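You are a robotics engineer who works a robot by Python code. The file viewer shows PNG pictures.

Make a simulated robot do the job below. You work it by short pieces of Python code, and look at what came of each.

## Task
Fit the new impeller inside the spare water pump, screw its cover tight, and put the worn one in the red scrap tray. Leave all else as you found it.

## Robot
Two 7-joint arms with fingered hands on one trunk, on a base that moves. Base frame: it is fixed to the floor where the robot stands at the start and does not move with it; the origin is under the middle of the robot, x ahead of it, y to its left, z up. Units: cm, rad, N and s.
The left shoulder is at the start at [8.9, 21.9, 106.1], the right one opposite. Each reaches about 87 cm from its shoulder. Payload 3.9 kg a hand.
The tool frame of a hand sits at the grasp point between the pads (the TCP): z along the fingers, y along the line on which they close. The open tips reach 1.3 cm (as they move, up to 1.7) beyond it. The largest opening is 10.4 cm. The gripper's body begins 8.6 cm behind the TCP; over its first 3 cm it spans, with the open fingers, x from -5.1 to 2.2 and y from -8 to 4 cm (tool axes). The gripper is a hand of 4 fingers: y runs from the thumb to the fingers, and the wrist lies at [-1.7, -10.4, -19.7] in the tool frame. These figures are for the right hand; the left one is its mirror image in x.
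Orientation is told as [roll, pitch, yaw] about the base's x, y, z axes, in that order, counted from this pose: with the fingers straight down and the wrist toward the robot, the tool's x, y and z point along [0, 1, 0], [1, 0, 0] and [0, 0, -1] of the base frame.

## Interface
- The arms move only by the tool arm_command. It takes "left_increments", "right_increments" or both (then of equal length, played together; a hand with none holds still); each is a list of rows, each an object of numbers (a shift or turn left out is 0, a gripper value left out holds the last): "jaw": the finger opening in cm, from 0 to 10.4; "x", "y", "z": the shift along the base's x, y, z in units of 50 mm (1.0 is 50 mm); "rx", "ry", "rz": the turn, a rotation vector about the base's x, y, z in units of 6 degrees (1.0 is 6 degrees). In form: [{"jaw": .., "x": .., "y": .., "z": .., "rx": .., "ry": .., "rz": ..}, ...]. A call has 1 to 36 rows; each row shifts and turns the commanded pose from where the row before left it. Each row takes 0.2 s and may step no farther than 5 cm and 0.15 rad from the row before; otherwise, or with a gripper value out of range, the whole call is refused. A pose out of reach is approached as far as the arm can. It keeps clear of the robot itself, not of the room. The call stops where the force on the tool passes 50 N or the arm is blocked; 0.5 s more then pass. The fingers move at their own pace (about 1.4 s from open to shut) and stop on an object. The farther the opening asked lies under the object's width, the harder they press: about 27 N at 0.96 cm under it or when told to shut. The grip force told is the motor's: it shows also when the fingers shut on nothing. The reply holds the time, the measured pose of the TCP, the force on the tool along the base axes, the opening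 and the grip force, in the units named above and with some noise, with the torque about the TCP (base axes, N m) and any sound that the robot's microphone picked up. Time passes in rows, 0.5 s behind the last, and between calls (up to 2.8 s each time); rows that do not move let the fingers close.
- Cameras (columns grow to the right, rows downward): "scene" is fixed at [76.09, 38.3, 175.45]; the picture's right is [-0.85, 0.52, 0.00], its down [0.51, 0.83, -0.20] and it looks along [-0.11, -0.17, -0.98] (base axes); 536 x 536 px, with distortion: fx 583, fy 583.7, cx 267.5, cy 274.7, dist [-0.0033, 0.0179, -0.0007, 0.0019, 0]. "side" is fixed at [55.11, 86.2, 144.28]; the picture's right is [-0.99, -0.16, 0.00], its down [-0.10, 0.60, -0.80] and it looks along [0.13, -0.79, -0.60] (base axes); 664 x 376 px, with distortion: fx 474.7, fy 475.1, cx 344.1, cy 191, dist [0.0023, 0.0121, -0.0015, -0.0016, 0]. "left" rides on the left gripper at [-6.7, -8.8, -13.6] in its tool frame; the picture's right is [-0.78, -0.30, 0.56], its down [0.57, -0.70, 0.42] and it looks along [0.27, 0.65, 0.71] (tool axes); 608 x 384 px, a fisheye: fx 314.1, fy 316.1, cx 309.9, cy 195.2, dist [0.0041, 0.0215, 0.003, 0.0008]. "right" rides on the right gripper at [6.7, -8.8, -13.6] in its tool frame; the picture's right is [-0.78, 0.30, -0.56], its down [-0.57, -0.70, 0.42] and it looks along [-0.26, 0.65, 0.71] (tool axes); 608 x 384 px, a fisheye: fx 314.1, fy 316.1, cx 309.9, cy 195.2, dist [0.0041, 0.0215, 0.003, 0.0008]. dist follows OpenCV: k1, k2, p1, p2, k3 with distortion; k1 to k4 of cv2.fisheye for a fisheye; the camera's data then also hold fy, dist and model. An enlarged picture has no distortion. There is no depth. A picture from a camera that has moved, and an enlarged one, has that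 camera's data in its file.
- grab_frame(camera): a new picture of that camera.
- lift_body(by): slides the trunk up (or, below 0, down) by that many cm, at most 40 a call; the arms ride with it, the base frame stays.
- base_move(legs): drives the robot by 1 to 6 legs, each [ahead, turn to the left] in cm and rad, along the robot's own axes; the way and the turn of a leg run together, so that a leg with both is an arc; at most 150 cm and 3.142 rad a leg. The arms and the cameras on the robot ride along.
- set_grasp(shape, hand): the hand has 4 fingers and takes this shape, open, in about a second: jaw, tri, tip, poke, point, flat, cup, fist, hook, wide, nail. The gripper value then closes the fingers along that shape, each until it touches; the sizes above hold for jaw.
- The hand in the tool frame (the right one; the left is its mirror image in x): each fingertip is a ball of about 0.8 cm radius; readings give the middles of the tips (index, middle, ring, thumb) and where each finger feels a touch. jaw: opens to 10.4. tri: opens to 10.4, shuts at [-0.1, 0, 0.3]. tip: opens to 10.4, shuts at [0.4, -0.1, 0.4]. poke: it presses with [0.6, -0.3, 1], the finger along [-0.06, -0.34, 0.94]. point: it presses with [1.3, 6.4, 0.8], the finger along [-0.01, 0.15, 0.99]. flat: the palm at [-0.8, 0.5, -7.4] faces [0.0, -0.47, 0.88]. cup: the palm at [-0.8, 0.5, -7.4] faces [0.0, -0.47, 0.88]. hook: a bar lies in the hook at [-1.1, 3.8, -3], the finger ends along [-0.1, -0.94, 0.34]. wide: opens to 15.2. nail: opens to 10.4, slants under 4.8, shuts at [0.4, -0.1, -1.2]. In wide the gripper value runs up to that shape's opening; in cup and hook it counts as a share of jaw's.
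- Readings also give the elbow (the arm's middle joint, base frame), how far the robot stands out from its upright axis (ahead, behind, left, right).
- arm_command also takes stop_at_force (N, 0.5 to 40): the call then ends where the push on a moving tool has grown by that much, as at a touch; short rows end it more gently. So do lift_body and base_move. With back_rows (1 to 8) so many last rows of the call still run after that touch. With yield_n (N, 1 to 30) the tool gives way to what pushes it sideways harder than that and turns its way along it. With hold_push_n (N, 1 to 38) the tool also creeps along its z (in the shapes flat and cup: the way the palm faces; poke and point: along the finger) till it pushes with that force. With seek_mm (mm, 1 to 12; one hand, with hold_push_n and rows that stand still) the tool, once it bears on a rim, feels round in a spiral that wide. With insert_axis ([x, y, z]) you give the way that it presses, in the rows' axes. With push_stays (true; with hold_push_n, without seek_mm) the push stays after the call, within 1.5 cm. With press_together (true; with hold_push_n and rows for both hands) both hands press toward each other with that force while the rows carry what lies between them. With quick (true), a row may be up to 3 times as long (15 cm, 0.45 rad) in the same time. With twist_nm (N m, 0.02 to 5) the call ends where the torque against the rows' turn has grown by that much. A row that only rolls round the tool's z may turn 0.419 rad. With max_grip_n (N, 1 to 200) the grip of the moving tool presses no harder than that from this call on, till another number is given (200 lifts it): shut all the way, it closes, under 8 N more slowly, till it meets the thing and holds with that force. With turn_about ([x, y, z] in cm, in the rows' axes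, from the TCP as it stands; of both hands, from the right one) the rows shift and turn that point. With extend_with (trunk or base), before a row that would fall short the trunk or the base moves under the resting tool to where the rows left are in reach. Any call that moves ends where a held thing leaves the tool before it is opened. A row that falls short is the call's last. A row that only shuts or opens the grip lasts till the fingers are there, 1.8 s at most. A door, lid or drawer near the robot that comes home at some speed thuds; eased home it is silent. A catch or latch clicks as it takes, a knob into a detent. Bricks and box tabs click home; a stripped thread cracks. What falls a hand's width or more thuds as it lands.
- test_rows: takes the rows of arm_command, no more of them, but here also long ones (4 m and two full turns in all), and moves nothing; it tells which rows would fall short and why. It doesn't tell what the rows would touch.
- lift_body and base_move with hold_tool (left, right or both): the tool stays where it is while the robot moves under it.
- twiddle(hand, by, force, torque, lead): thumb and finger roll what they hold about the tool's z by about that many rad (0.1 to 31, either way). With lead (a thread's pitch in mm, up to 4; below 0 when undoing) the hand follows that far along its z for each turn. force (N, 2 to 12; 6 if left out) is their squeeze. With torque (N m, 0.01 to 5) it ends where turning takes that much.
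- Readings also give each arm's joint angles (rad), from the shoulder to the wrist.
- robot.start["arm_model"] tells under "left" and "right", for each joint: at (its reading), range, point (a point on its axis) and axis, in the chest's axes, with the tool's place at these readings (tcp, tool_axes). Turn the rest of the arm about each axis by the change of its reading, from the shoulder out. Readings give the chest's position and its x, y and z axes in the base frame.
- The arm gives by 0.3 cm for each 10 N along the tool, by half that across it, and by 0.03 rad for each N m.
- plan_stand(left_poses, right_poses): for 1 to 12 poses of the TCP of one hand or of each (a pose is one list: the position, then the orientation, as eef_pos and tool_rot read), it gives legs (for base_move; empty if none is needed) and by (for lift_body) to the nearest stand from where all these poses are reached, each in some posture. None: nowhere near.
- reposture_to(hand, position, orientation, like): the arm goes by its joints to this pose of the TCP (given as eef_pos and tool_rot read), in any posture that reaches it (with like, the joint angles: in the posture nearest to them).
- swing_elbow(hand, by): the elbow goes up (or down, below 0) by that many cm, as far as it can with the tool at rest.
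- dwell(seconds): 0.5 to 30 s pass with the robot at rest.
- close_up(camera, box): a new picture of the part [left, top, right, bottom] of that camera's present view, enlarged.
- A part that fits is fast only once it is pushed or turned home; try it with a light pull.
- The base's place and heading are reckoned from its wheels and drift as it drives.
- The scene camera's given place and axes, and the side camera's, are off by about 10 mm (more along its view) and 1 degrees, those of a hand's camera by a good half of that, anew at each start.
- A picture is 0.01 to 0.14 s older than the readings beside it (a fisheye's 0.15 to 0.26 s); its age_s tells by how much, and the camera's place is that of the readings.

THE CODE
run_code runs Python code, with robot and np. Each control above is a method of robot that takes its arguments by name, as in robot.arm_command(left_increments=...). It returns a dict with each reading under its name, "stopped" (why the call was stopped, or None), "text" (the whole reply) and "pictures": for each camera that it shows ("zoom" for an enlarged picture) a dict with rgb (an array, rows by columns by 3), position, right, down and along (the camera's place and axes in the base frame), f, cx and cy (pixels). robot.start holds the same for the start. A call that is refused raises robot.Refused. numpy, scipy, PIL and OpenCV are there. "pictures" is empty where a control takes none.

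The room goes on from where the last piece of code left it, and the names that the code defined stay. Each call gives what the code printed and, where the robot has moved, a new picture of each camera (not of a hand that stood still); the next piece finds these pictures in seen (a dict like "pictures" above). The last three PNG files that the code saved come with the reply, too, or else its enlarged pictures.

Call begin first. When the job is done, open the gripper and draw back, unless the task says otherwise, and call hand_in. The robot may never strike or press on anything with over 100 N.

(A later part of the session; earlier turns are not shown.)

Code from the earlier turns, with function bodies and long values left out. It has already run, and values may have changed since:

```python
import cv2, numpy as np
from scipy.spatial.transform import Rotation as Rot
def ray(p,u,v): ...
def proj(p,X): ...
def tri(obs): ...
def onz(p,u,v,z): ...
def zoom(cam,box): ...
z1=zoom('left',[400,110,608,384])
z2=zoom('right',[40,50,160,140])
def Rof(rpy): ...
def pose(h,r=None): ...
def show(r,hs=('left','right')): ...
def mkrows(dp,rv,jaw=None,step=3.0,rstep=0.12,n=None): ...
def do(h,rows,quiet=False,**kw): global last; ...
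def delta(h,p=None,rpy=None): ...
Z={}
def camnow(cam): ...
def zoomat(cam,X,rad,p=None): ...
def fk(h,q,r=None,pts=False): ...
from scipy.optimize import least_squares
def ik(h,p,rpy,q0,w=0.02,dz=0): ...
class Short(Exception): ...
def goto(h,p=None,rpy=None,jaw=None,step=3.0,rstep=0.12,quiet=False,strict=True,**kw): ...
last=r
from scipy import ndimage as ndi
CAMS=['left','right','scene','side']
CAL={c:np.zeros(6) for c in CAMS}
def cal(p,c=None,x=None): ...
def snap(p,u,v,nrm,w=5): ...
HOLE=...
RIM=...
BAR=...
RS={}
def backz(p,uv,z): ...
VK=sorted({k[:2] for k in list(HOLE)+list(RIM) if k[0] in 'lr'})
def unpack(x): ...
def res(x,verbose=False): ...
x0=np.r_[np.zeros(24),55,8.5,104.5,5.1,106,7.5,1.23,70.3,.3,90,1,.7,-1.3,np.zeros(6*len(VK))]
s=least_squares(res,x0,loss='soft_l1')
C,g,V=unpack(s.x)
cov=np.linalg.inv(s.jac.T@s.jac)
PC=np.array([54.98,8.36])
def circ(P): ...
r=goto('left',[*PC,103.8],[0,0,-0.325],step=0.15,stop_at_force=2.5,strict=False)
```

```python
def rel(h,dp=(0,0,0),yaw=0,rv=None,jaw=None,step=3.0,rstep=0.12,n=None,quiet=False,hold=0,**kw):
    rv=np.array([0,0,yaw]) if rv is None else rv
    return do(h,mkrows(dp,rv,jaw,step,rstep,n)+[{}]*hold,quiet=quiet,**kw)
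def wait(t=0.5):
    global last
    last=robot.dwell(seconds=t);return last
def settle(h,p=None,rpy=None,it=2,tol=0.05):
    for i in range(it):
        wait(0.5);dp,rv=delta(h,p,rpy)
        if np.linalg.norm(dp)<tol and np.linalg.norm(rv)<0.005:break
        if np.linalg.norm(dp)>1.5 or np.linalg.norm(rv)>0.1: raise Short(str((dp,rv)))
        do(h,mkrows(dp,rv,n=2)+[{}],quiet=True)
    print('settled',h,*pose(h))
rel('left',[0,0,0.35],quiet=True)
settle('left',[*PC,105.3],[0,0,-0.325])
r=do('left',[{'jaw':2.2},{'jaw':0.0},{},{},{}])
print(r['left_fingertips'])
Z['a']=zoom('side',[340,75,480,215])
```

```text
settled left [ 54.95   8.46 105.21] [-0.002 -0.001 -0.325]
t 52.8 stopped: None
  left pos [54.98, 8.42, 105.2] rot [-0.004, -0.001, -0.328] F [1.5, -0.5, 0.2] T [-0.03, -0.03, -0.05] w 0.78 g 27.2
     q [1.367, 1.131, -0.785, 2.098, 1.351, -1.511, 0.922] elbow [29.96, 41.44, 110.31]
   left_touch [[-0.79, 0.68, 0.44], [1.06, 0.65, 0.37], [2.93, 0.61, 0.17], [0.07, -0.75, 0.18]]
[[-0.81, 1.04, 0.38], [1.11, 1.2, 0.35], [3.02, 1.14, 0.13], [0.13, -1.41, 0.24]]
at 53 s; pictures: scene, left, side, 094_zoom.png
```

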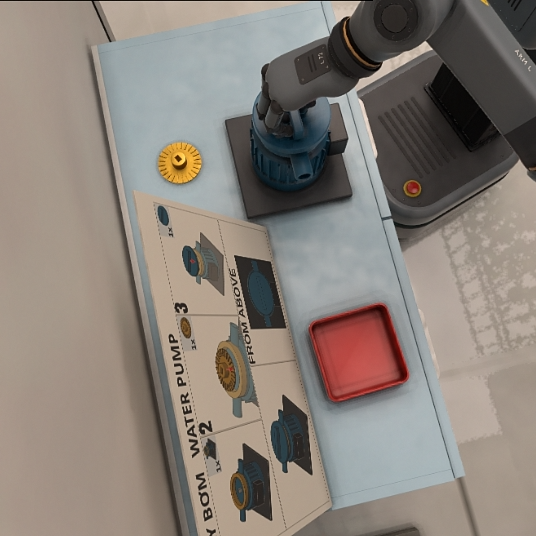

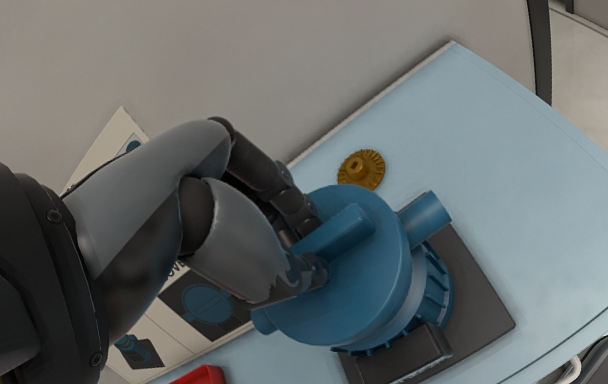

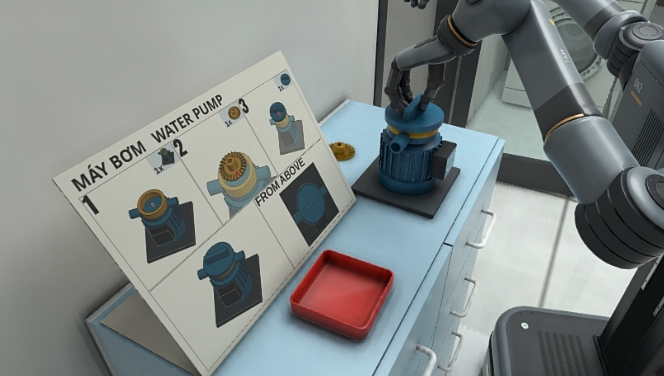

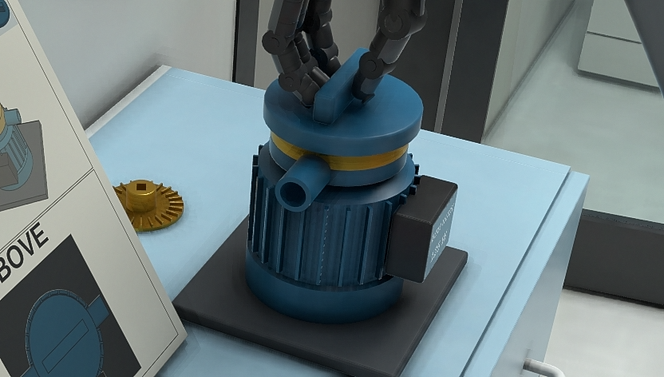

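```python
def brief(r,h):
    print('t',r['time_s'],r[h+'_eef_pos'],r[h+'_tool_rot'],'F',r[h+'_ft_force'],'T',r[h+'_wrist_torque'],'w',r[h+'_width'],'g',r[h+'_grip_force'],'|',r['stopped'], [ (k,r[k]) for k in r if 'sound' in k or 'heard' in k])
for i in range(4):
    r=rel('left',yaw=0.06,n=3,quiet=True,twist_nm=1.5);brief(r,'left');print('   ',r['left_fingertips'])
    if r['stopped']:break
Z['a']=zoom('side',[340,75,480,215])
```

```text
t 53.7 [54.96, 8.47, 105.33] [0.002, -0.003, -0.276] F [2.5, -1.6, 0.7] T [0.0, -0.03, -0.21] w 0.71 g 27.0 | None []
    [[-0.81, 1.04, 0.38], [1.11, 1.2, 0.35], [3.05, 1.3, 0.04], [0.11, -1.35, 0.18]]
t 54.4 [54.98, 8.42, 105.34] [0.005, -0.005, -0.22] F [2.5, -1.5, 1.1] T [0.06, -0.06, -0.25] w 0.7 g 26.7 | None []
    [[-0.8, 1.06, 0.31], [1.07, 1.25, 0.36], [3.16, 1.35, 0.1], [0.14, -1.24, 0.19]]
t 55.3 [55.05, 8.22, 105.22] [0.004, -0.008, -0.161] F [3.4, -1.8, 1.2] T [0.06, -0.08, -0.47] w 0.73 g 26.8 | None []
    [[-0.86, 0.86, 0.33], [1.07, 1.25, 0.36], [3.14, 1.49, 0.19], [0.14, -1.24, 0.19]]
t 56.1 [55.06, 8.19, 105.22] [0.003, -0.005, -0.111] F [5.2, -2.1, 1.6] T [0.08, -0.07, -0.59] w 0.71 g 27.1 | None []
    [[-0.86, 0.86, 0.33], [1.07, 1.25, 0.36], [3.11, 1.72, 0.05], [0.3, -1.43, 0.26]]
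at 56 s; pictures: scene, left, side, 100_zoom.png
```

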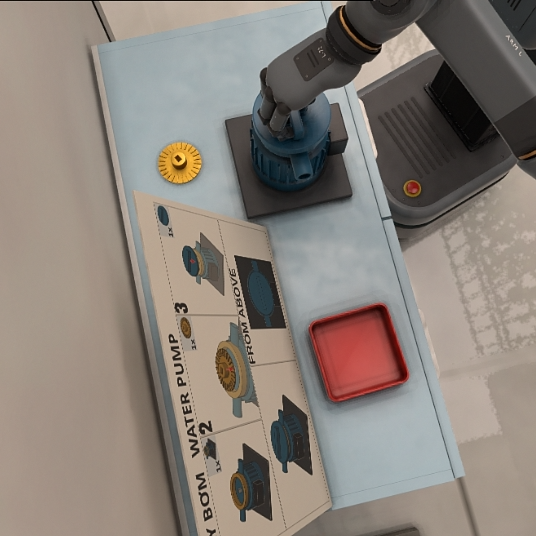

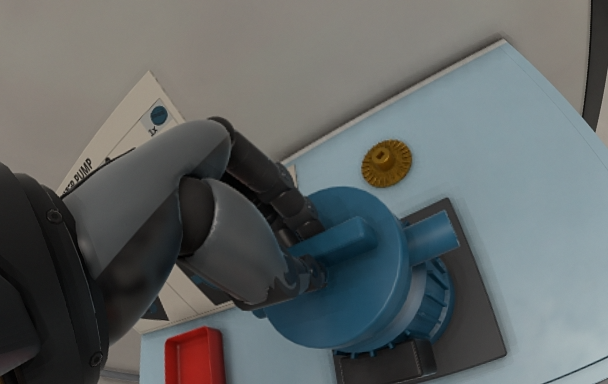

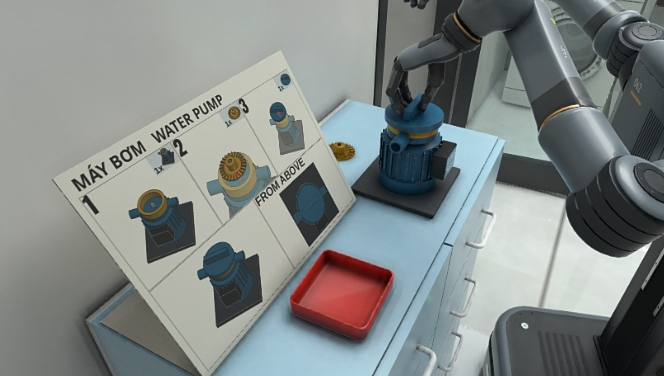

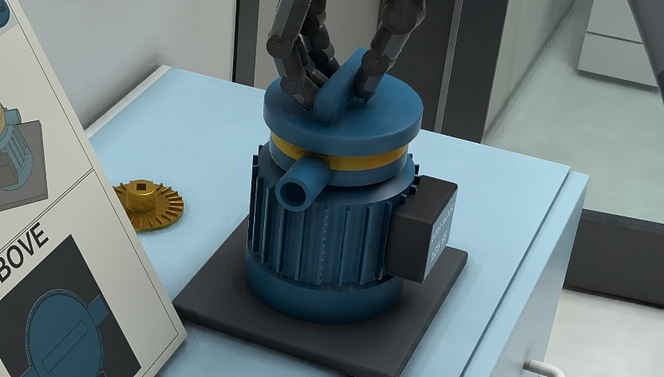

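```python
for i in range(4):
    r=rel('left',yaw=0.06,n=3,quiet=True,twist_nm=1.5);brief(r,'left');print('   ',r['left_fingertips'])
    if r['stopped'] or abs(r['left_wrist_torque'][2])>1.6:break
Z['a']=zoom('side',[340,75,480,215])
```

```text
t 56.9 [55.1, 8.2, 105.22] [0.003, -0.005, -0.049] F [4.2, -2.1, -0.1] T [0.05, 0.03, -0.66] w 0.74 g 27.3 | None []
    [[-0.86, 0.86, 0.33], [1.07, 1.25, 0.36], [3.11, 1.72, 0.05], [0.3, -1.43, 0.26]]
t 57.9 [55.1, 8.22, 105.22] [0.002, 0.001, 0.013] F [5.0, -1.0, -0.2] T [-0.03, -0.01, -0.66] w 0.74 g 26.8 | None []
    [[-0.86, 0.86, 0.33], [1.07, 1.25, 0.36], [3.11, 1.72, 0.05], [0.23, -1.34, 0.35]]
t 58.8 [55.05, 8.25, 105.19] [0.002, -0.003, 0.074] F [4.7, -0.2, 0.7] T [-0.05, -0.02, -0.54] w 0.66 g 27.6 | None []
    [[-0.77, 0.94, 0.44], [1.07, 1.25, 0.36], [3.11, 1.72, 0.05], [0.09, -1.31, 0.31]]
t 59.8 [54.93, 8.68, 105.19] [0.001, -0.008, 0.149] F [0.6, 3.6, 0.0] T [-0.03, -0.09, -0.08] w 0.72 g 26.4 | None []
    [[-0.8, 1.29, 0.36], [1.08, 1.02, 0.27], [2.97, 0.83, -0.19], [-0.55, -1.29, 0.31]]
at 60 s; pictures: scene, left, side, 106_zoom.png
```

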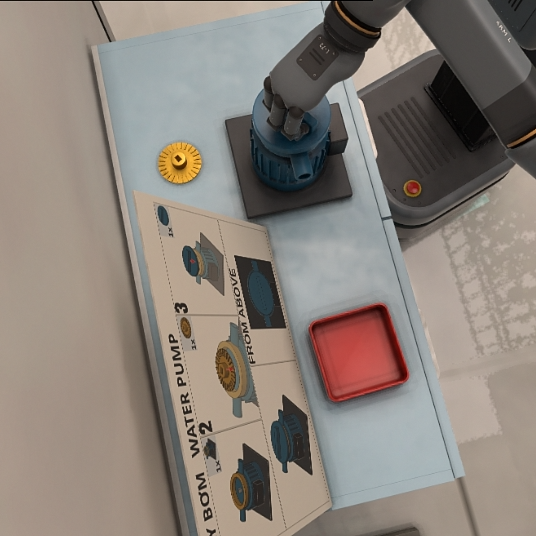

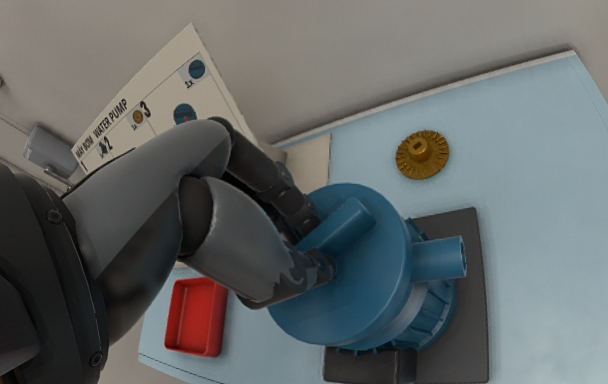

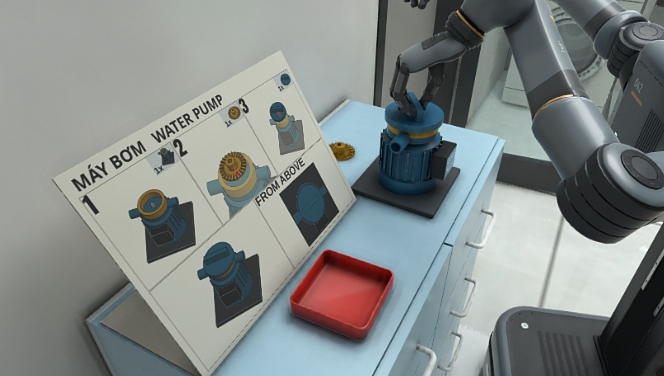

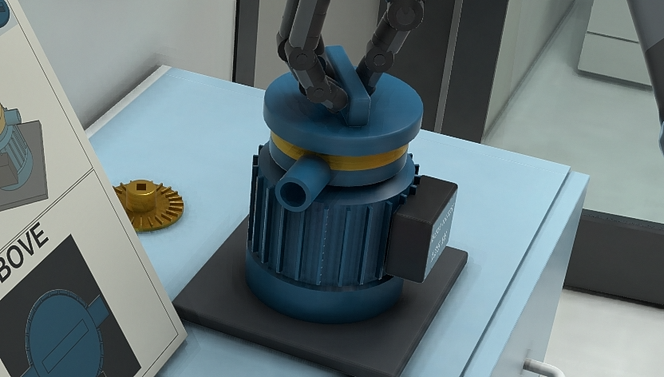

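```python
r=do('left',[{'jaw':3.0},{},{}],quiet=True)
r=rel('left',yaw=0.11,quiet=True)
settle('left',[*PC,105.3],[0,0,0.26])
r=do('left',[{'jaw':0.0},{},{}]);print(r['left_fingertips'])
for i in range(3):
    r=rel('left',[0,0,0.012],yaw=0.28,n=4,quiet=True,twist_nm=1.0);brief(r,'left');print('   ',r['left_fingertips'],r['left_joint angles'])
    if r['stopped']:break
Z['a']=zoom('side',[340,75,480,215])
```

```text
settled left [ 55.08   8.53 105.36] [-0.003  0.002  0.256]
t 66.2 stopped: None
  left pos [55.12, 8.5, 105.33] rot [-0.003, 0.002, 0.255] F [0.7, -0.2, 0.6] T [0.05, -0.02, -0.02] w 0.64 g 27.2
     q [1.545, 1.042, -0.977, 2.077, 1.246, -1.798, 1.529] elbow [32.39, 38.39, 113.06]
   left_touch [[-0.78, 0.65, 0.39], [1.05, 0.46, 0.32], [3.0, 0.4, 0.14], [0.08, -0.84, 0.31]]
[[-0.75, 1.09, 0.38], [1.14, 1.1, 0.42], [3.04, 0.91, 0.13], [0.02, -1.39, 0.35]]
t 67.5 [55.11, 8.56, 105.34] [-0.002, 0.002, 0.541] F [0.5, -1.3, 1.1] T [-0.02, -0.01, -0.09] w 0.65 g 27.0 | None []
    [[-0.75, 1.09, 0.38], [1.11, 1.01, 0.25], [3.04, 0.91, 0.13], [0.02, -1.39, 0.35]] [1.707, 1.012, -1.145, 2.019, 1.332, -1.887, 1.819]
t 68.6 [55.09, 8.58, 105.35] [-0.006, -0.001, 0.824] F [1.5, 2.5, 1.3] T [-0.03, 0.01, -0.11] w 0.65 g 27.2 | None []
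    [[-0.75, 1.09, 0.38], [1.11, 1.01, 0.25], [3.04, 0.91, 0.13], [0.02, -1.39, 0.35]] [1.873, 0.955, -1.309, 1.927, 1.473, -1.951, 2.086]
t 70.0 [54.99, 8.56, 105.34] [-0.008, -0.002, 1.101] F [-0.1, 3.0, 0.1] T [-0.02, -0.04, -0.09] w 0.64 g 27.3 | None []
    [[-0.75, 1.09, 0.38], [1.11, 1.01, 0.25], [3.05, 0.9, 0.03], [0.02, -1.39, 0.35]] [2.004, 0.881, -1.454, 1.812, 1.637, -1.995, 2.328]
at 70 s; pictures: scene, left, side, 118_zoom.png
```

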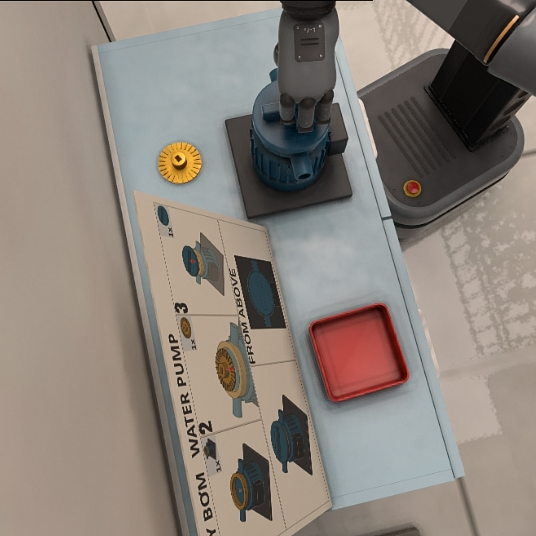

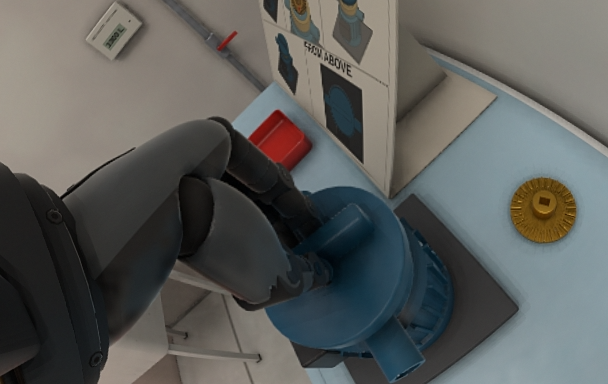

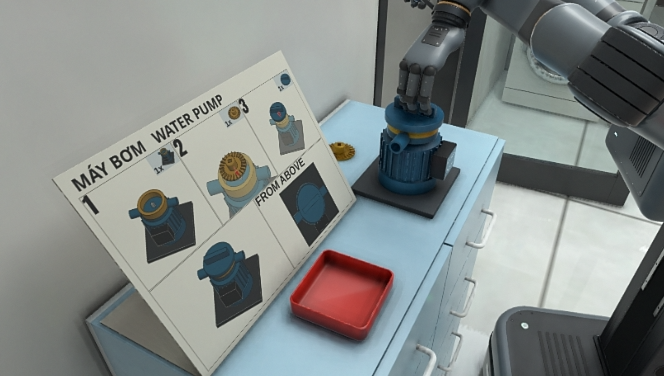

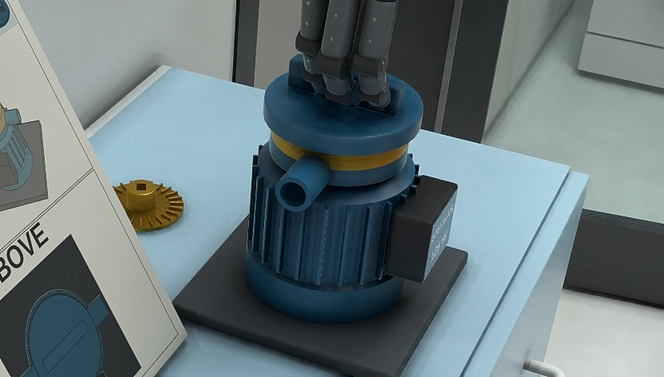

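```python
r=do('left',[{'jaw':3.5},{},{}],quiet=True)
r=rel('left',[0,0,3.0],quiet=True,step=1.5)
r=rel('left',yaw=-3.07,quiet=True,rstep=0.14);brief(r,'left');print(r['left_joint angles'])
settle('left',[*PC,108.3],[0,0,-1.97])
Z['a']=zoomat('left',[*PC,104],6.5)
Z['b']=zoom('side',[340,75,480,215])
```

```text
t 77.4 [55.15, 8.38, 108.38] [-0.003, -0.006, -1.971] F [0.2, -0.3, -0.2] T [-0.01, -0.01, 0.0] w 3.54 g 0.0 | None []
[1.717, 0.974, -1.047, 1.342, 2.389, -1.672, -0.995]
settled left [ 54.8    8.38 108.23] [ 0.002 -0.005 -1.975]
at 80 s; pictures: scene, left, side, 128_zoom.png, 129_zoom.png
```

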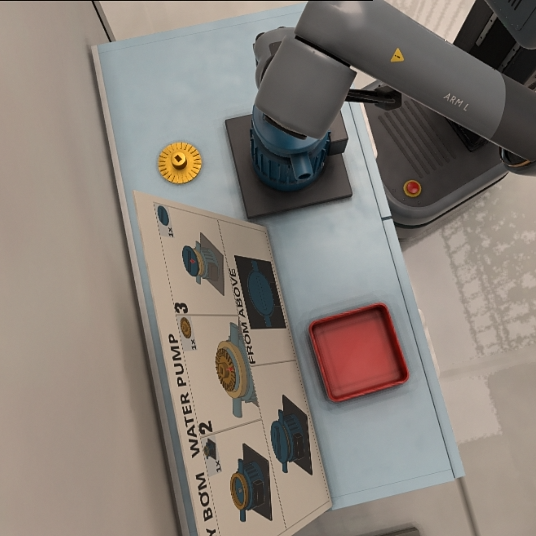

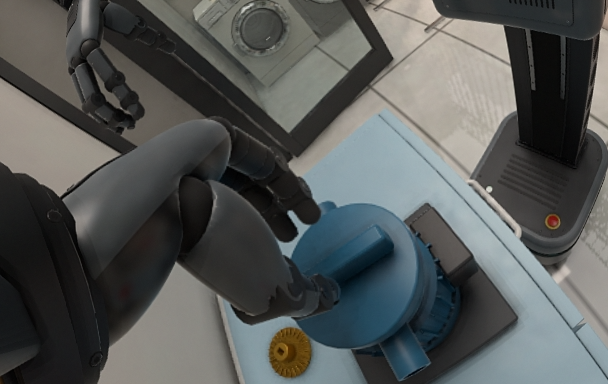

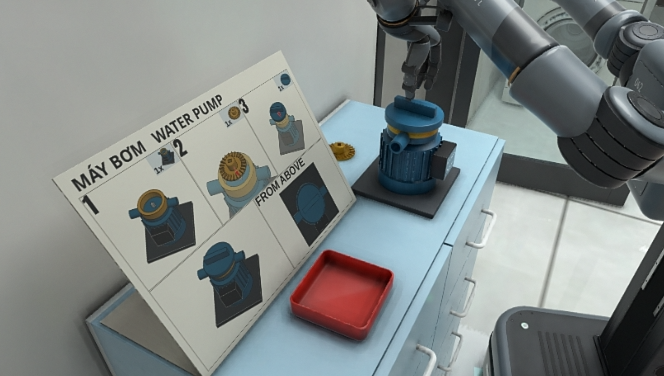

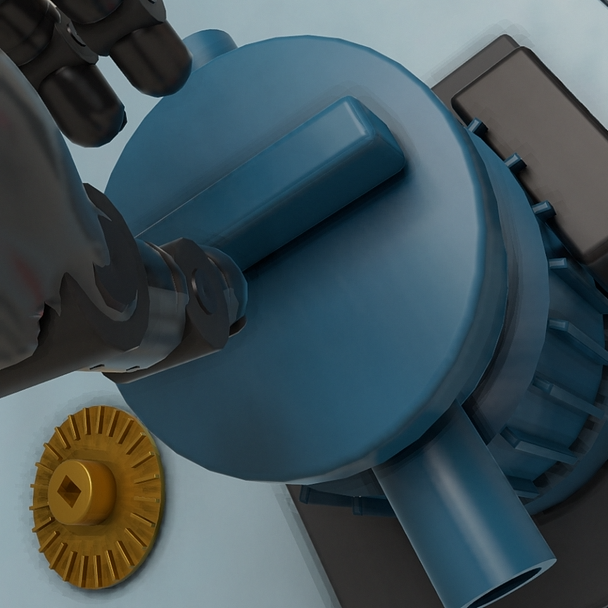

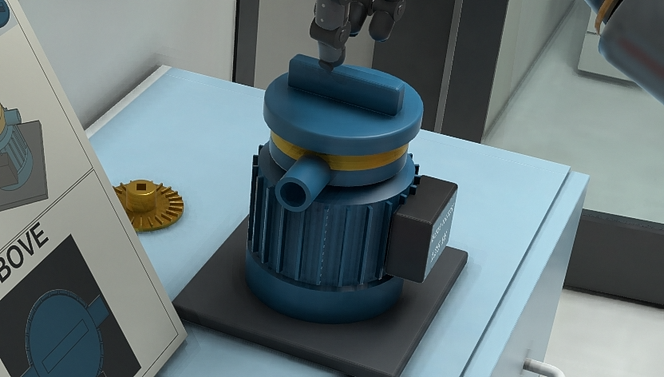

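```python
def settle(h,p=None,rpy=None,it=4,tol=0.07,gain=0.5):
    for i in range(it):
        wait(0.5);dp,rv=delta(h,p,rpy)
        if np.linalg.norm(dp)<tol and np.linalg.norm(rv)<0.006:break
        if np.linalg.norm(dp)>1.5 or np.linalg.norm(rv)>0.1: raise Short(str((dp,rv)))
        k=gain if np.linalg.norm(dp)<0.35 else 0.8
        do(h,mkrows(dp*k,rv*(gain if np.linalg.norm(rv)<0.015 else 0.9),n=2)+[{}],quiet=True)
    print('settled',h,*pose(h))
r=rel('left',[0.08,0,-2.85],step=0.5,quiet=True,stop_at_force=5)
settle('left',[*PC,105.35],[0,0,-1.97])
r=do('left',[{'jaw':0.0},{},{}]);print(r['left_fingertips'])
for i in range(8):
    r=rel('left',[0,0,0.03],yaw=0.38,n=4,quiet=True,twist_nm=1.0);brief(r,'left')
    if r['stopped']:break
print(r['left_fingertips'],r['left_joint angles'])
Z['a']=zoom('side',[340,75,480,215])
```

```text
settled left [ 54.99   8.17 105.34] [ 0.    -0.004 -1.966]
t 88.2 stopped: None
  left pos [54.97, 8.19, 105.3] rot [-0.001, -0.005, -1.967] F [-1.4, -0.7, -0.5] T [-0.04, 0.04, -0.06] w 0.93 g 26.8
     q [1.653, 0.995, -1.047, 1.417, 2.363, -1.611, -1.004] elbow [32.44, 36.59, 115.19]
   left_touch [[-0.8, 0.53, 0.27], [1.11, 0.58, 0.35], [2.98, 0.55, -0.06], [0.07, -0.76, 0.21]]
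[[-0.78, 1.17, 0.29], [1.06, 1.07, 0.36], [2.98, 1.16, 0.03], [0.12, -1.24, 0.15]]
t 89.4 [55.0, 8.22, 105.32] [0.002, 0.0, -1.59] F [2.0, 2.1, 0.1] T [-0.02, -0.02, -0.12] w 0.77 g 27.4 | None []
t 90.5 [55.05, 8.38, 105.34] [-0.001, -0.004, -1.208] F [3.5, 1.0, 0.8] T [-0.04, -0.01, -0.09] w 0.77 g 26.8 | None []
t 91.6 [55.07, 8.42, 105.36] [-0.003, 0.001, -0.834] F [0.3, 2.2, 0.7] T [-0.02, -0.04, -0.04] w 0.77 g 26.9 | None []
t 92.9 [55.09, 8.47, 105.45] [-0.002, -0.001, -0.451] F [2.4, 3.4, 0.3] T [0.0, 0.02, -0.1] w 0.77 g 27.2 | None []
t 94.0 [55.05, 8.52, 105.47] [-0.003, 0.001, -0.068] F [1.7, 5.5, -1.8] T [-0.03, -0.03, -0.08] w 0.77 g 27.1 | None []
t 95.1 [55.05, 8.51, 105.5] [0.002, -0.003, 0.306] F [-2.2, 4.8, -3.1] T [-0.03, -0.03, -0.06] w 0.74 g 27.0 | None []
t 96.1 [54.96, 8.5, 105.45] [0.001, 0.002, 0.685] F [-1.7, 5.7, -1.8] T [0.01, -0.04, -0.06] w 0.74 g 27.1 | None []
t 97.3 [54.92, 8.47, 105.46] [-0.002, 0.003, 1.069] F [-3.6, 5.5, -1.3] T [0.04, -0.01, -0.06] w 0.74 g 26.7 | None []
[[-0.82, 1.08, 0.33], [1.06, 1.07, 0.36], [3.04, 1.11, -0.06], [-0.06, -1.28, 0.21]] [2.234, 0.885, -1.714, 1.817, 1.775, -1.808, 2.272]
at 97 s; pictures: scene, left, side, 149_zoom.png
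```

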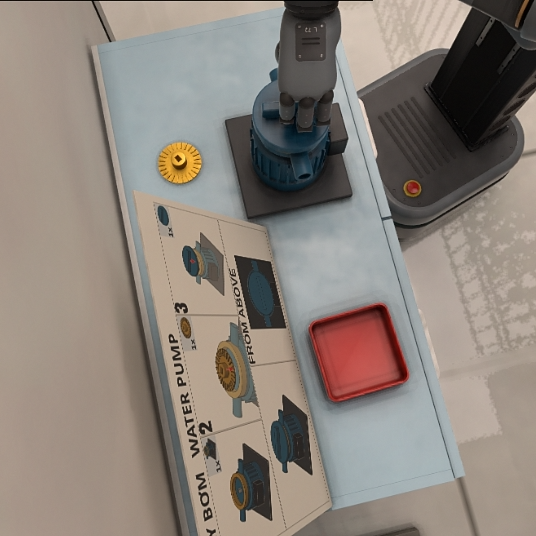

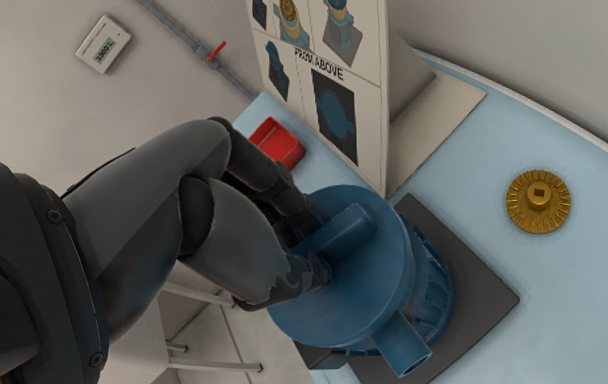

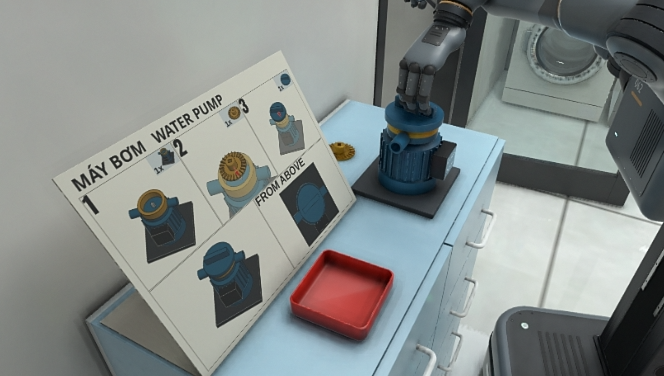

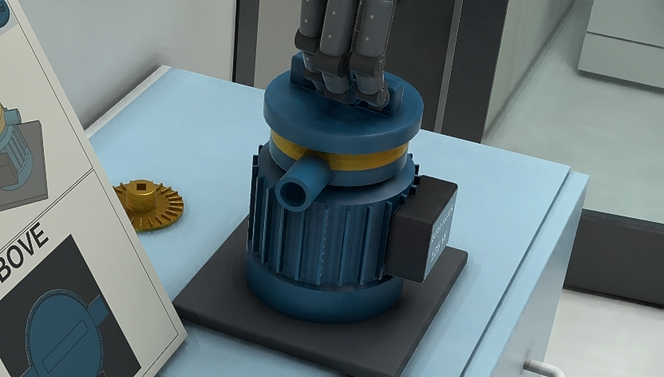

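```python
p0=pose('left')[0]
r=rel('left',[0,0,0.6],n=6,quiet=True,stop_at_force=6);brief(r,'left')
r=wait(0.5);print(r['left_mean force'])
Z['a']=zoom('side',[370,85,460,155])
```

```text
t 98.8 stopped: stopped in row 5 (left hand): the force on the tool changed by as much as was asked; the commanded pose now lies on the row's line, as far along as the tool got
  left pos [54.91, 8.48, 105.46] rot [-0.004, 0.003, 1.068] F [-2.5, 3.5, -0.1] T [0.04, -0.04, -0.07] w 0.73 g 27.0
     q [2.246, 0.885, -1.73, 1.82, 1.782, -1.796, 2.272] elbow [28.71, 29.3, 127.2]
   left_touch [[-0.81, 0.59, 0.39], [1.1, 0.58, 0.36], [2.97, 0.45, 0.08], [-0.01, -0.78, 0.22]]
t 98.8 [54.91, 8.48, 105.46] [-0.004, 0.003, 1.068] F [-2.5, 3.5, -0.1] T [0.04, -0.04, -0.07] w 0.73 g 27.0 | stopped in row 5 (left hand): the force on the tool changed by as much as was asked; the commanded pose now lies on the row's line, as far along as the tool got []
[-3.74, 3.92, -0.93]
at 99 s; pictures: scene, side, 153_zoom.png
```

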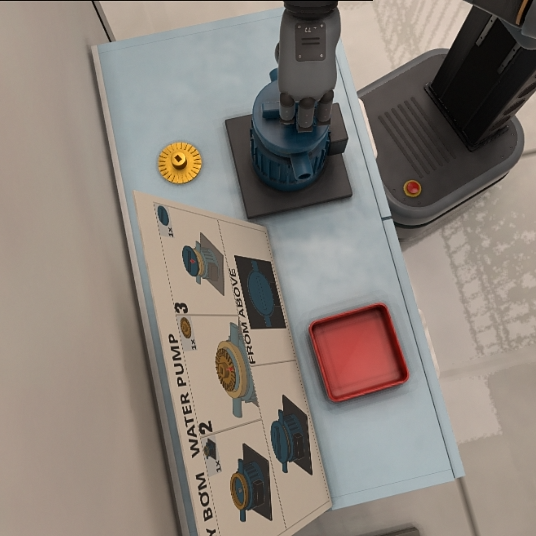

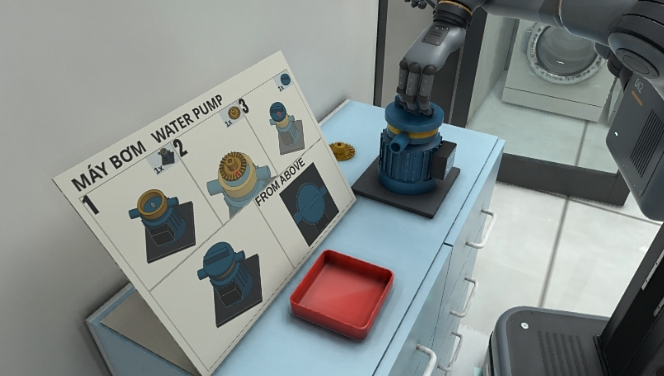

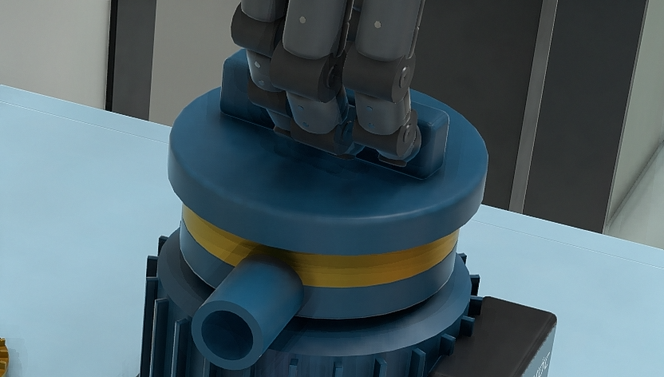

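```python
r=do('left',[{'jaw':3.5},{},{}],quiet=True)
r=rel('left',[0,0,3.0],quiet=True,step=1.5)
r=rel('left',yaw=-3.11,quiet=True,rstep=0.14)
settle('left',[*PC,108.4],[0,0,-2.04],it=2)
r=rel('left',[0,0,-2.95],step=0.5,quiet=True,stop_at_force=5)
settle('left',[*PC,105.45],[0,0,-2.04])
r=do('left',[{'jaw':0.0},{},{}]);print(r['left_fingertips'])
for i in range(4):
    r=rel('left',[0,0,0.03],yaw=0.42,n=4,quiet=True,twist_nm=1.0);brief(r,'left')
    if r['stopped']:break
r=rel('left',[0,0,0.6],n=6,quiet=True,stop_at_force=6);brief(r,'left')
r=wait(0.5);print(r['left_mean force'])
Z['a']=zoom('side',[370,85,460,155])
```

```text
settled left [ 54.98   8.35 108.46] [ 0.     0.005 -2.043]
settled left [ 55.     8.34 105.41] [ 0.002 -0.003 -2.041]
t 117.1 stopped: None
  left pos [54.94, 8.17, 105.28] rot [0.002, -0.005, -2.043] F [-2.2, -1.2, -0.2] T [-0.08, -0.02, -0.09] w 0.76 g 27.0
     q [1.759, 0.988, -1.196, 1.356, 2.466, -1.623, -1.127] elbow [32.55, 35.12, 117.37]
   left_touch [[-0.88, 0.64, 0.33], [1.06, 0.68, 0.43], [2.99, 0.6, 0.09], [-0.09, -0.8, 0.24]]
[[-0.74, 1.08, 0.37], [1.11, 1.09, 0.4], [3.05, 1.01, 0.13], [-0.03, -1.33, 0.17]]
t 118.4 [54.97, 8.21, 105.27] [0.003, 0.0, -1.622] F [0.7, -1.8, 0.7] T [-0.06, -0.02, -0.1] w 0.76 g 26.7 | None []
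t 119.5 [55.11, 8.27, 105.46] [-0.004, -0.001, -1.201] F [2.4, -1.7, 0.5] T [-0.02, -0.05, -0.04] w 0.76 g 26.9 | None []
t 120.6 [55.11, 8.31, 105.48] [-0.003, -0.003, -0.779] F [2.3, 0.2, -0.2] T [0.01, -0.04, -0.05] w 0.75 g 27.1 | None []
t 121.7 [55.07, 8.51, 105.46] [-0.001, -0.002, -0.355] F [0.3, 2.7, -0.8] T [0.01, -0.05, -0.11] w 0.72 g 26.8 | None []
t 123.3 stopped: stopped in row 5 (left hand): the force on the tool changed by as much as was asked; the commanded pose now lies on the row's line, as far along as the tool got
  left pos [55.08, 8.51, 105.47] rot [0.0, -0.004, -0.356] F [-0.7, 2.1, -3.1] T [-0.01, 0.01, -0.03] w 0.7 g 26.8
     q [2.107, 1.335, -1.634, 2.112, 1.646, -1.054, 0.913] elbow [23.78, 41.45, 123.11]
   left_touch [[-0.83, 0.6, 0.31], [1.1, 0.51, 0.42], [2.97, 0.54, -0.08], [0.03, -0.82, 0.21]]
t 123.3 [55.08, 8.51, 105.47] [0.0, -0.004, -0.356] F [-0.7, 2.1, -3.1] T [-0.01, 0.01, -0.03] w 0.7 g 26.8 | stopped in row 5 (left hand): the force on the tool changed by as much as was asked; the commanded pose now lies on the row's line, as far along as the tool got []
[-0.25, 2.78, -2.25]
at 124 s; pictures: scene, left, side, 175_zoom.png
```

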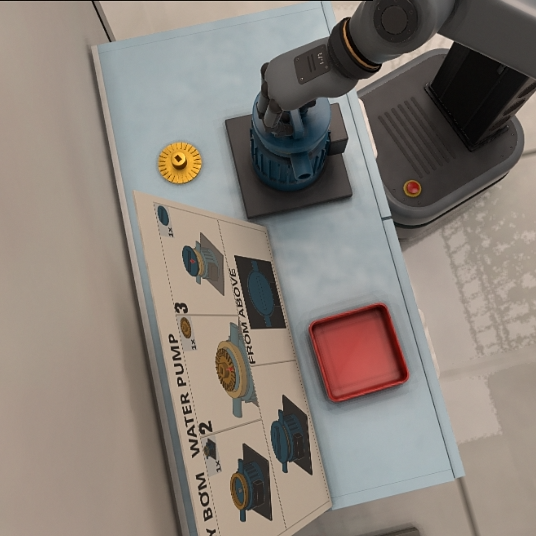

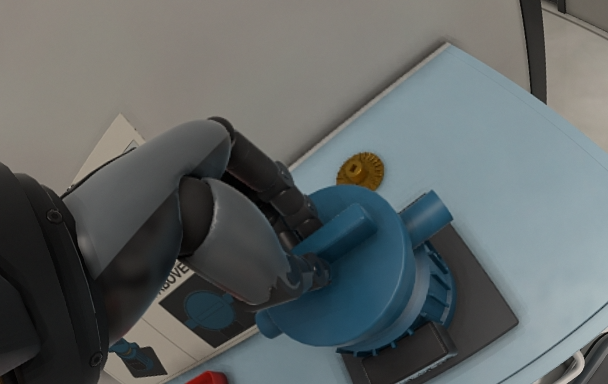

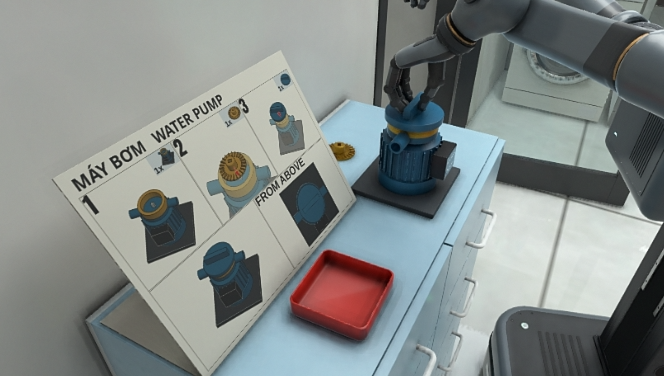

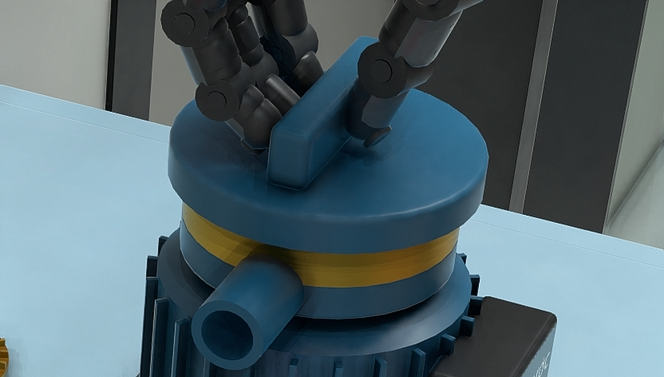

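```python
for i in range(3):
    r=rel('left',[0,0,0.02],yaw=0.42,n=4,quiet=True,twist_nm=1.0);brief(r,'left')
    if r['stopped']:break
for i in range(4):
    r=rel('left',[0,0,0.12],n=1,quiet=True,hold=3);brief(r,'left');print(r.get('left_mean force'))
    if r['left_ft_force'][2]<-10:break
Z['a']=zoom('side',[370,85,460,155])
```

```text
t 124.9 [55.04, 8.55, 105.48] [-0.002, -0.004, 0.059] F [0.0, 5.3, -1.5] T [0.02, -0.04, -0.09] w 0.7 g 26.8 | None []
t 126.0 [54.93, 8.54, 105.5] [0.003, -0.002, 0.484] F [-3.1, 5.5, -2.3] T [0.01, -0.07, -0.09] w 0.7 g 27.0 | None []
t 127.1 [54.83, 8.63, 105.54] [0.001, 0.001, 0.9] F [-2.9, 6.4, -4.0] T [0.05, -0.03, -0.11] w 0.7 g 26.9 | None []
t 127.9 [54.82, 8.63, 105.55] [0.002, 0.0, 0.898] F [-4.0, 4.5, -4.7] T [0.01, -0.04, -0.09] w 0.7 g 26.8 | None []
[-3.1, 4.06, -5.69]
t 128.8 [54.82, 8.62, 105.56] [0.001, 0.0, 0.899] F [-3.6, 5.1, -6.6] T [0.02, -0.08, -0.05] w 0.7 g 27.1 | None []
[-3.92, 5.32, -7.22]
t 129.8 [54.82, 8.61, 105.58] [0.003, 0.0, 0.899] F [-4.6, 6.4, -8.9] T [0.04, -0.05, -0.12] w 0.69 g 26.6 | None []
[-5.22, 4.74, -8.93]
t 130.7 [54.83, 8.62, 105.59] [0.006, 0.002, 0.9] F [-6.2, 4.5, -10.6] T [0.0, -0.05, -0.06] w 0.69 g 27.1 | None []
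[-5.51, 4.69, -10.45]
at 131 s; pictures: scene, left, side, 184_zoom.png
```

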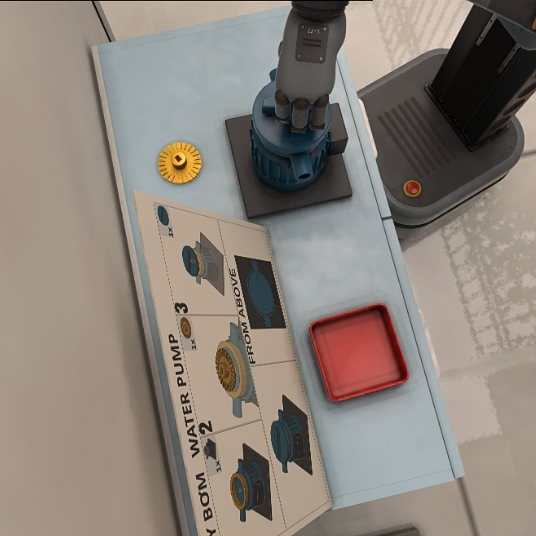

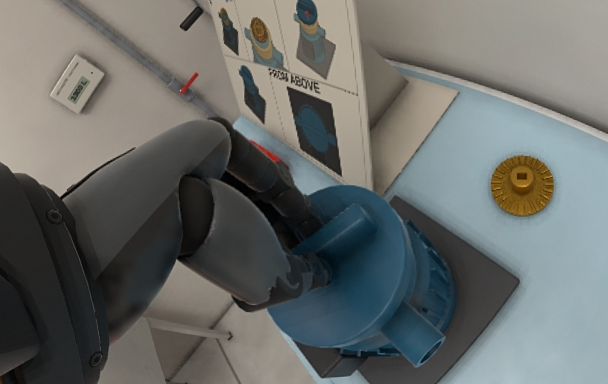

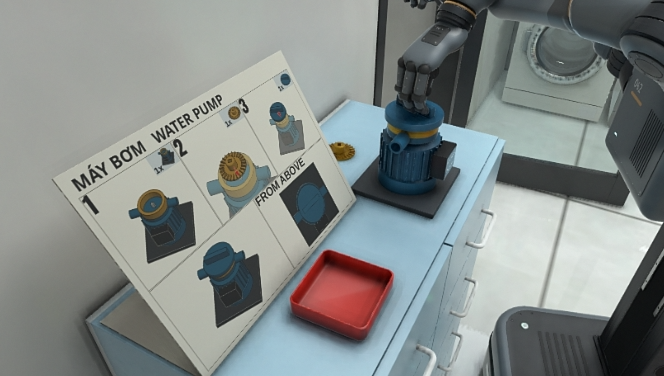

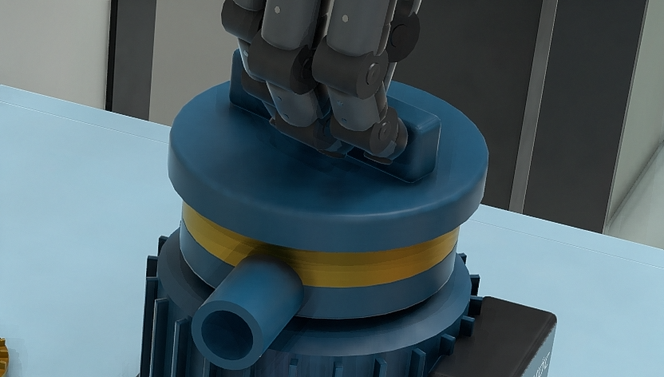

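```python
r=rel('left',[0,0.1,-0.55],n=2,quiet=True,hold=1);brief(r,'left')
r=rel('left',yaw=0.22,n=3,quiet=True,twist_nm=1.0);brief(r,'left')
def regrip(y):
    r=do('left',[{'jaw':3.5},{},{}],quiet=True)
    r=rel('left',[0,0,3.0],quiet=True,step=1.5)
    y0=pose('left')[1][2]
    r=rel('left',yaw=y-y0,quiet=True,rstep=0.14)
    settle('left',[*PC,108.4],[0,0,y],it=2)
    r=rel('left',[0,0,-2.95],step=0.5,quiet=True,stop_at_force=5)
    if r['stopped']: raise Short('touch')
    settle('left',[*PC,105.4],[0,0,y])
    r=do('left',[{'jaw':0.0},{},{}]);print(r['left_fingertips'])
regrip(-1.98)
for i in range(7):
    r=rel('left',[0,0,0.06],yaw=0.42,n=4,quiet=True,twist_nm=1.0);brief(r,'left')
    if r['stopped']:break
Z['a']=zoom('side',[370,85,460,155])
```

```text
t 131.4 [54.83, 8.62, 105.55] [-0.001, 0.0, 0.899] F [-4.5, 4.8, -2.5] T [0.04, -0.04, -0.09] w 0.69 g 26.5 | None []
t 132.3 [54.8, 8.61, 105.55] [-0.003, -0.001, 1.115] F [-4.9, 6.1, -0.8] T [0.04, 0.0, -0.05] w 0.69 g 26.8 | None []
settled left [ 54.98   8.41 108.55] [ 0.     0.005 -1.975]
settled left [ 55.01   8.28 105.48] [ 0.005  0.001 -1.979]
t 151.9 stopped: None
  left pos [55.0, 8.24, 105.45] rot [0.005, -0.001, -1.981] F [-1.2, -0.1, 0.5] T [-0.06, 0.07, -0.09] w 0.63 g 27.2
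     q [1.778, 1.019, -1.227, 1.395, 2.473, -1.569, -1.08] elbow [31.96, 36.07, 117.57]
   left_touch [[-0.78, 0.59, 0.39], [1.04, 0.58, 0.47], [3.02, 0.57, 0.02], [-0.05, -0.74, 0.22]]
[[-0.8, 1.09, 0.35], [1.13, 1.22, 0.42], [3.08, 1.19, -0.03], [-0.02, -1.22, 0.22]]
t 153.1 [55.04, 8.25, 105.47] [0.004, -0.007, -1.562] F [-1.8, -0.2, 0.5] T [-0.03, 0.02, -0.11] w 0.58 g 27.0 | None []
t 154.3 [54.91, 8.34, 105.54] [-0.001, 0.001, -1.139] F [0.5, -0.7, -1.8] T [-0.07, -0.01, -0.11] w 0.6 g 27.3 | None []
t 155.4 [54.95, 8.37, 105.55] [-0.004, -0.002, -0.716] F [-0.9, 0.3, -3.0] T [0.02, -0.02, -0.04] w 0.61 g 27.3 | None []
t 156.5 [55.13, 8.27, 105.54] [0.0, -0.001, -0.298] F [0.9, 1.4, -2.2] T [0.04, -0.03, -0.1] w 0.6 g 26.7 | None []
t 157.6 [55.07, 8.5, 105.61] [-0.002, -0.002, 0.124] F [-0.9, 2.6, -2.9] T [-0.02, -0.02, -0.09] w 0.61 g 27.1 | None []
t 158.8 [55.03, 8.54, 105.63] [0.002, -0.004, 0.546] F [-0.9, 5.2, -3.7] T [0.0, -0.03, -0.05] w 0.62 g 26.8 | None []
t 160.0 [54.99, 8.4, 105.55] [0.003, -0.005, 0.961] F [-3.8, 4.6, -3.8] T [0.01, 0.01, -0.12] w 0.61 g 26.8 | None []
at 160 s; pictures: scene, left, side, 212_zoom.png
```

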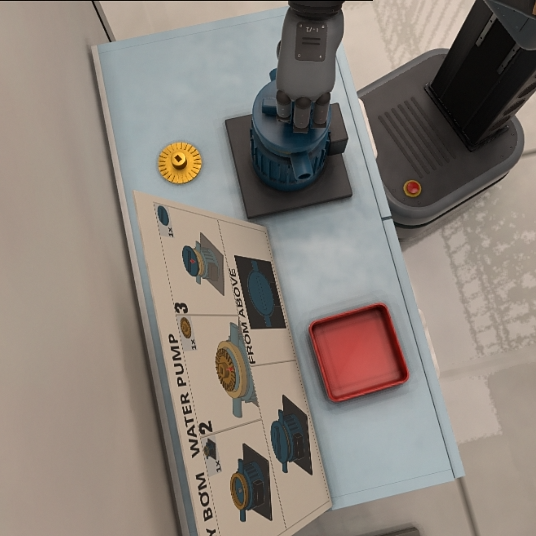

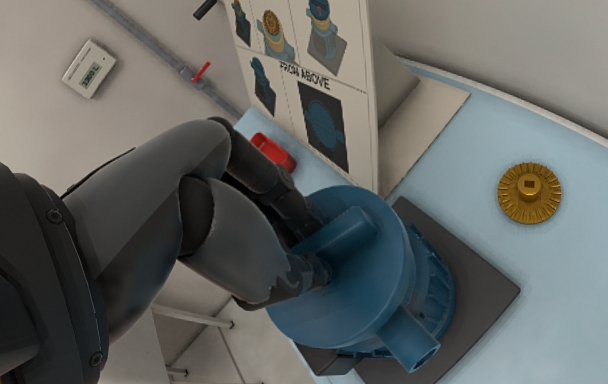

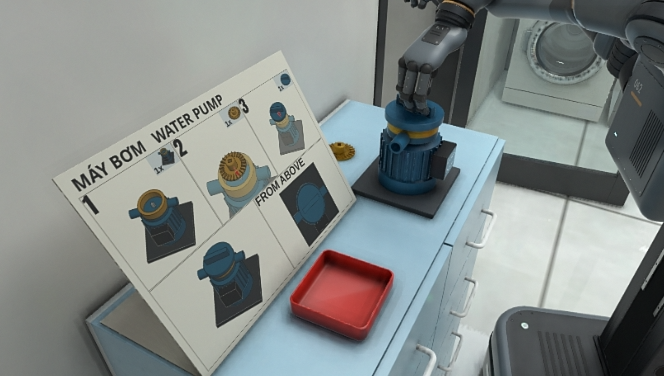

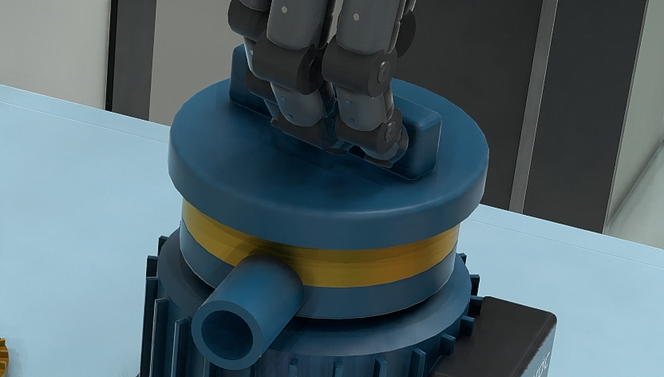

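```python
r=rel('left',[0,0,-0.2],yaw=0.15,n=3,quiet=True,twist_nm=1.0);brief(r,'left')
regrip(-1.98)
for i in range(7):
    r=rel('left',[0,0,0.1 if i<4 else 0.03],yaw=0.42,n=4,quiet=True,twist_nm=1.0);brief(r,'left')
    if r['stopped'] or r['left_eef_pos'][2]>105.9:break
Z['a']=zoom('side',[370,85,460,155])
```

```text
t 160.8 [54.96, 8.38, 105.54] [0.001, -0.005, 1.11] F [-3.9, 6.2, -0.1] T [0.06, 0.01, -0.1] w 0.61 g 26.9 | None []
settled left [ 55.03   8.26 108.28] [-0.001 -0.003 -1.978]
settled left [ 55.02   8.31 105.39] [-0.001 -0.003 -1.978]
t 176.1 stopped: None
  left pos [54.98, 8.3, 105.36] rot [-0.001, -0.003, -1.98] F [-0.7, 0.0, -0.3] T [-0.03, 0.0, -0.08] w 0.96 g 26.8
     q [1.777, 1.016, -1.225, 1.388, 2.475, -1.574, -1.08] elbow [32.19, 35.83, 117.75]
   left_touch [[-0.71, 0.68, 0.39], [1.22, 0.82, 0.39], [3.12, 0.74, -0.02], [0.01, -0.8, 0.26]]
[[-0.87, 1.15, 0.43], [1.12, 1.25, 0.43], [3.05, 1.33, -0.06], [0.08, -1.28, 0.17]]
t 177.4 [55.03, 8.33, 105.39] [0.002, -0.002, -1.561] F [-1.5, 2.0, -2.6] T [-0.01, 0.01, -0.1] w 0.87 g 26.9 | None []
t 178.5 [55.0, 8.41, 105.49] [-0.002, -0.001, -1.141] F [-0.8, 2.8, 0.1] T [-0.01, 0.03, -0.09] w 0.85 g 27.4 | None []
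t 179.7 [54.99, 8.46, 105.52] [-0.002, -0.002, -0.72] F [0.1, 2.3, -2.6] T [-0.05, 0.01, -0.12] w 0.84 g 27.4 | None []
t 180.8 [54.95, 8.43, 105.55] [0.001, 0.001, -0.297] F [-0.6, 3.8, -3.3] T [0.0, -0.01, -0.09] w 0.84 g 27.6 | None []
t 181.9 [54.91, 8.46, 105.59] [0.002, 0.002, 0.119] F [-2.1, 4.1, -4.2] T [-0.07, 0.02, -0.06] w 0.79 g 26.9 | None []
t 183.1 [54.84, 8.46, 105.58] [0.002, 0.003, 0.54] F [-3.4, 4.0, -5.6] T [0.01, -0.04, -0.08] w 0.77 g 27.3 | None []
t 184.2 [54.8, 8.45, 105.59] [0.0, 0.004, 0.959] F [-4.1, 4.3, -4.7] T [0.03, -0.06, -0.03] w 0.77 g 26.6 | None []
at 184 s; pictures: scene, side, 232_zoom.png
```

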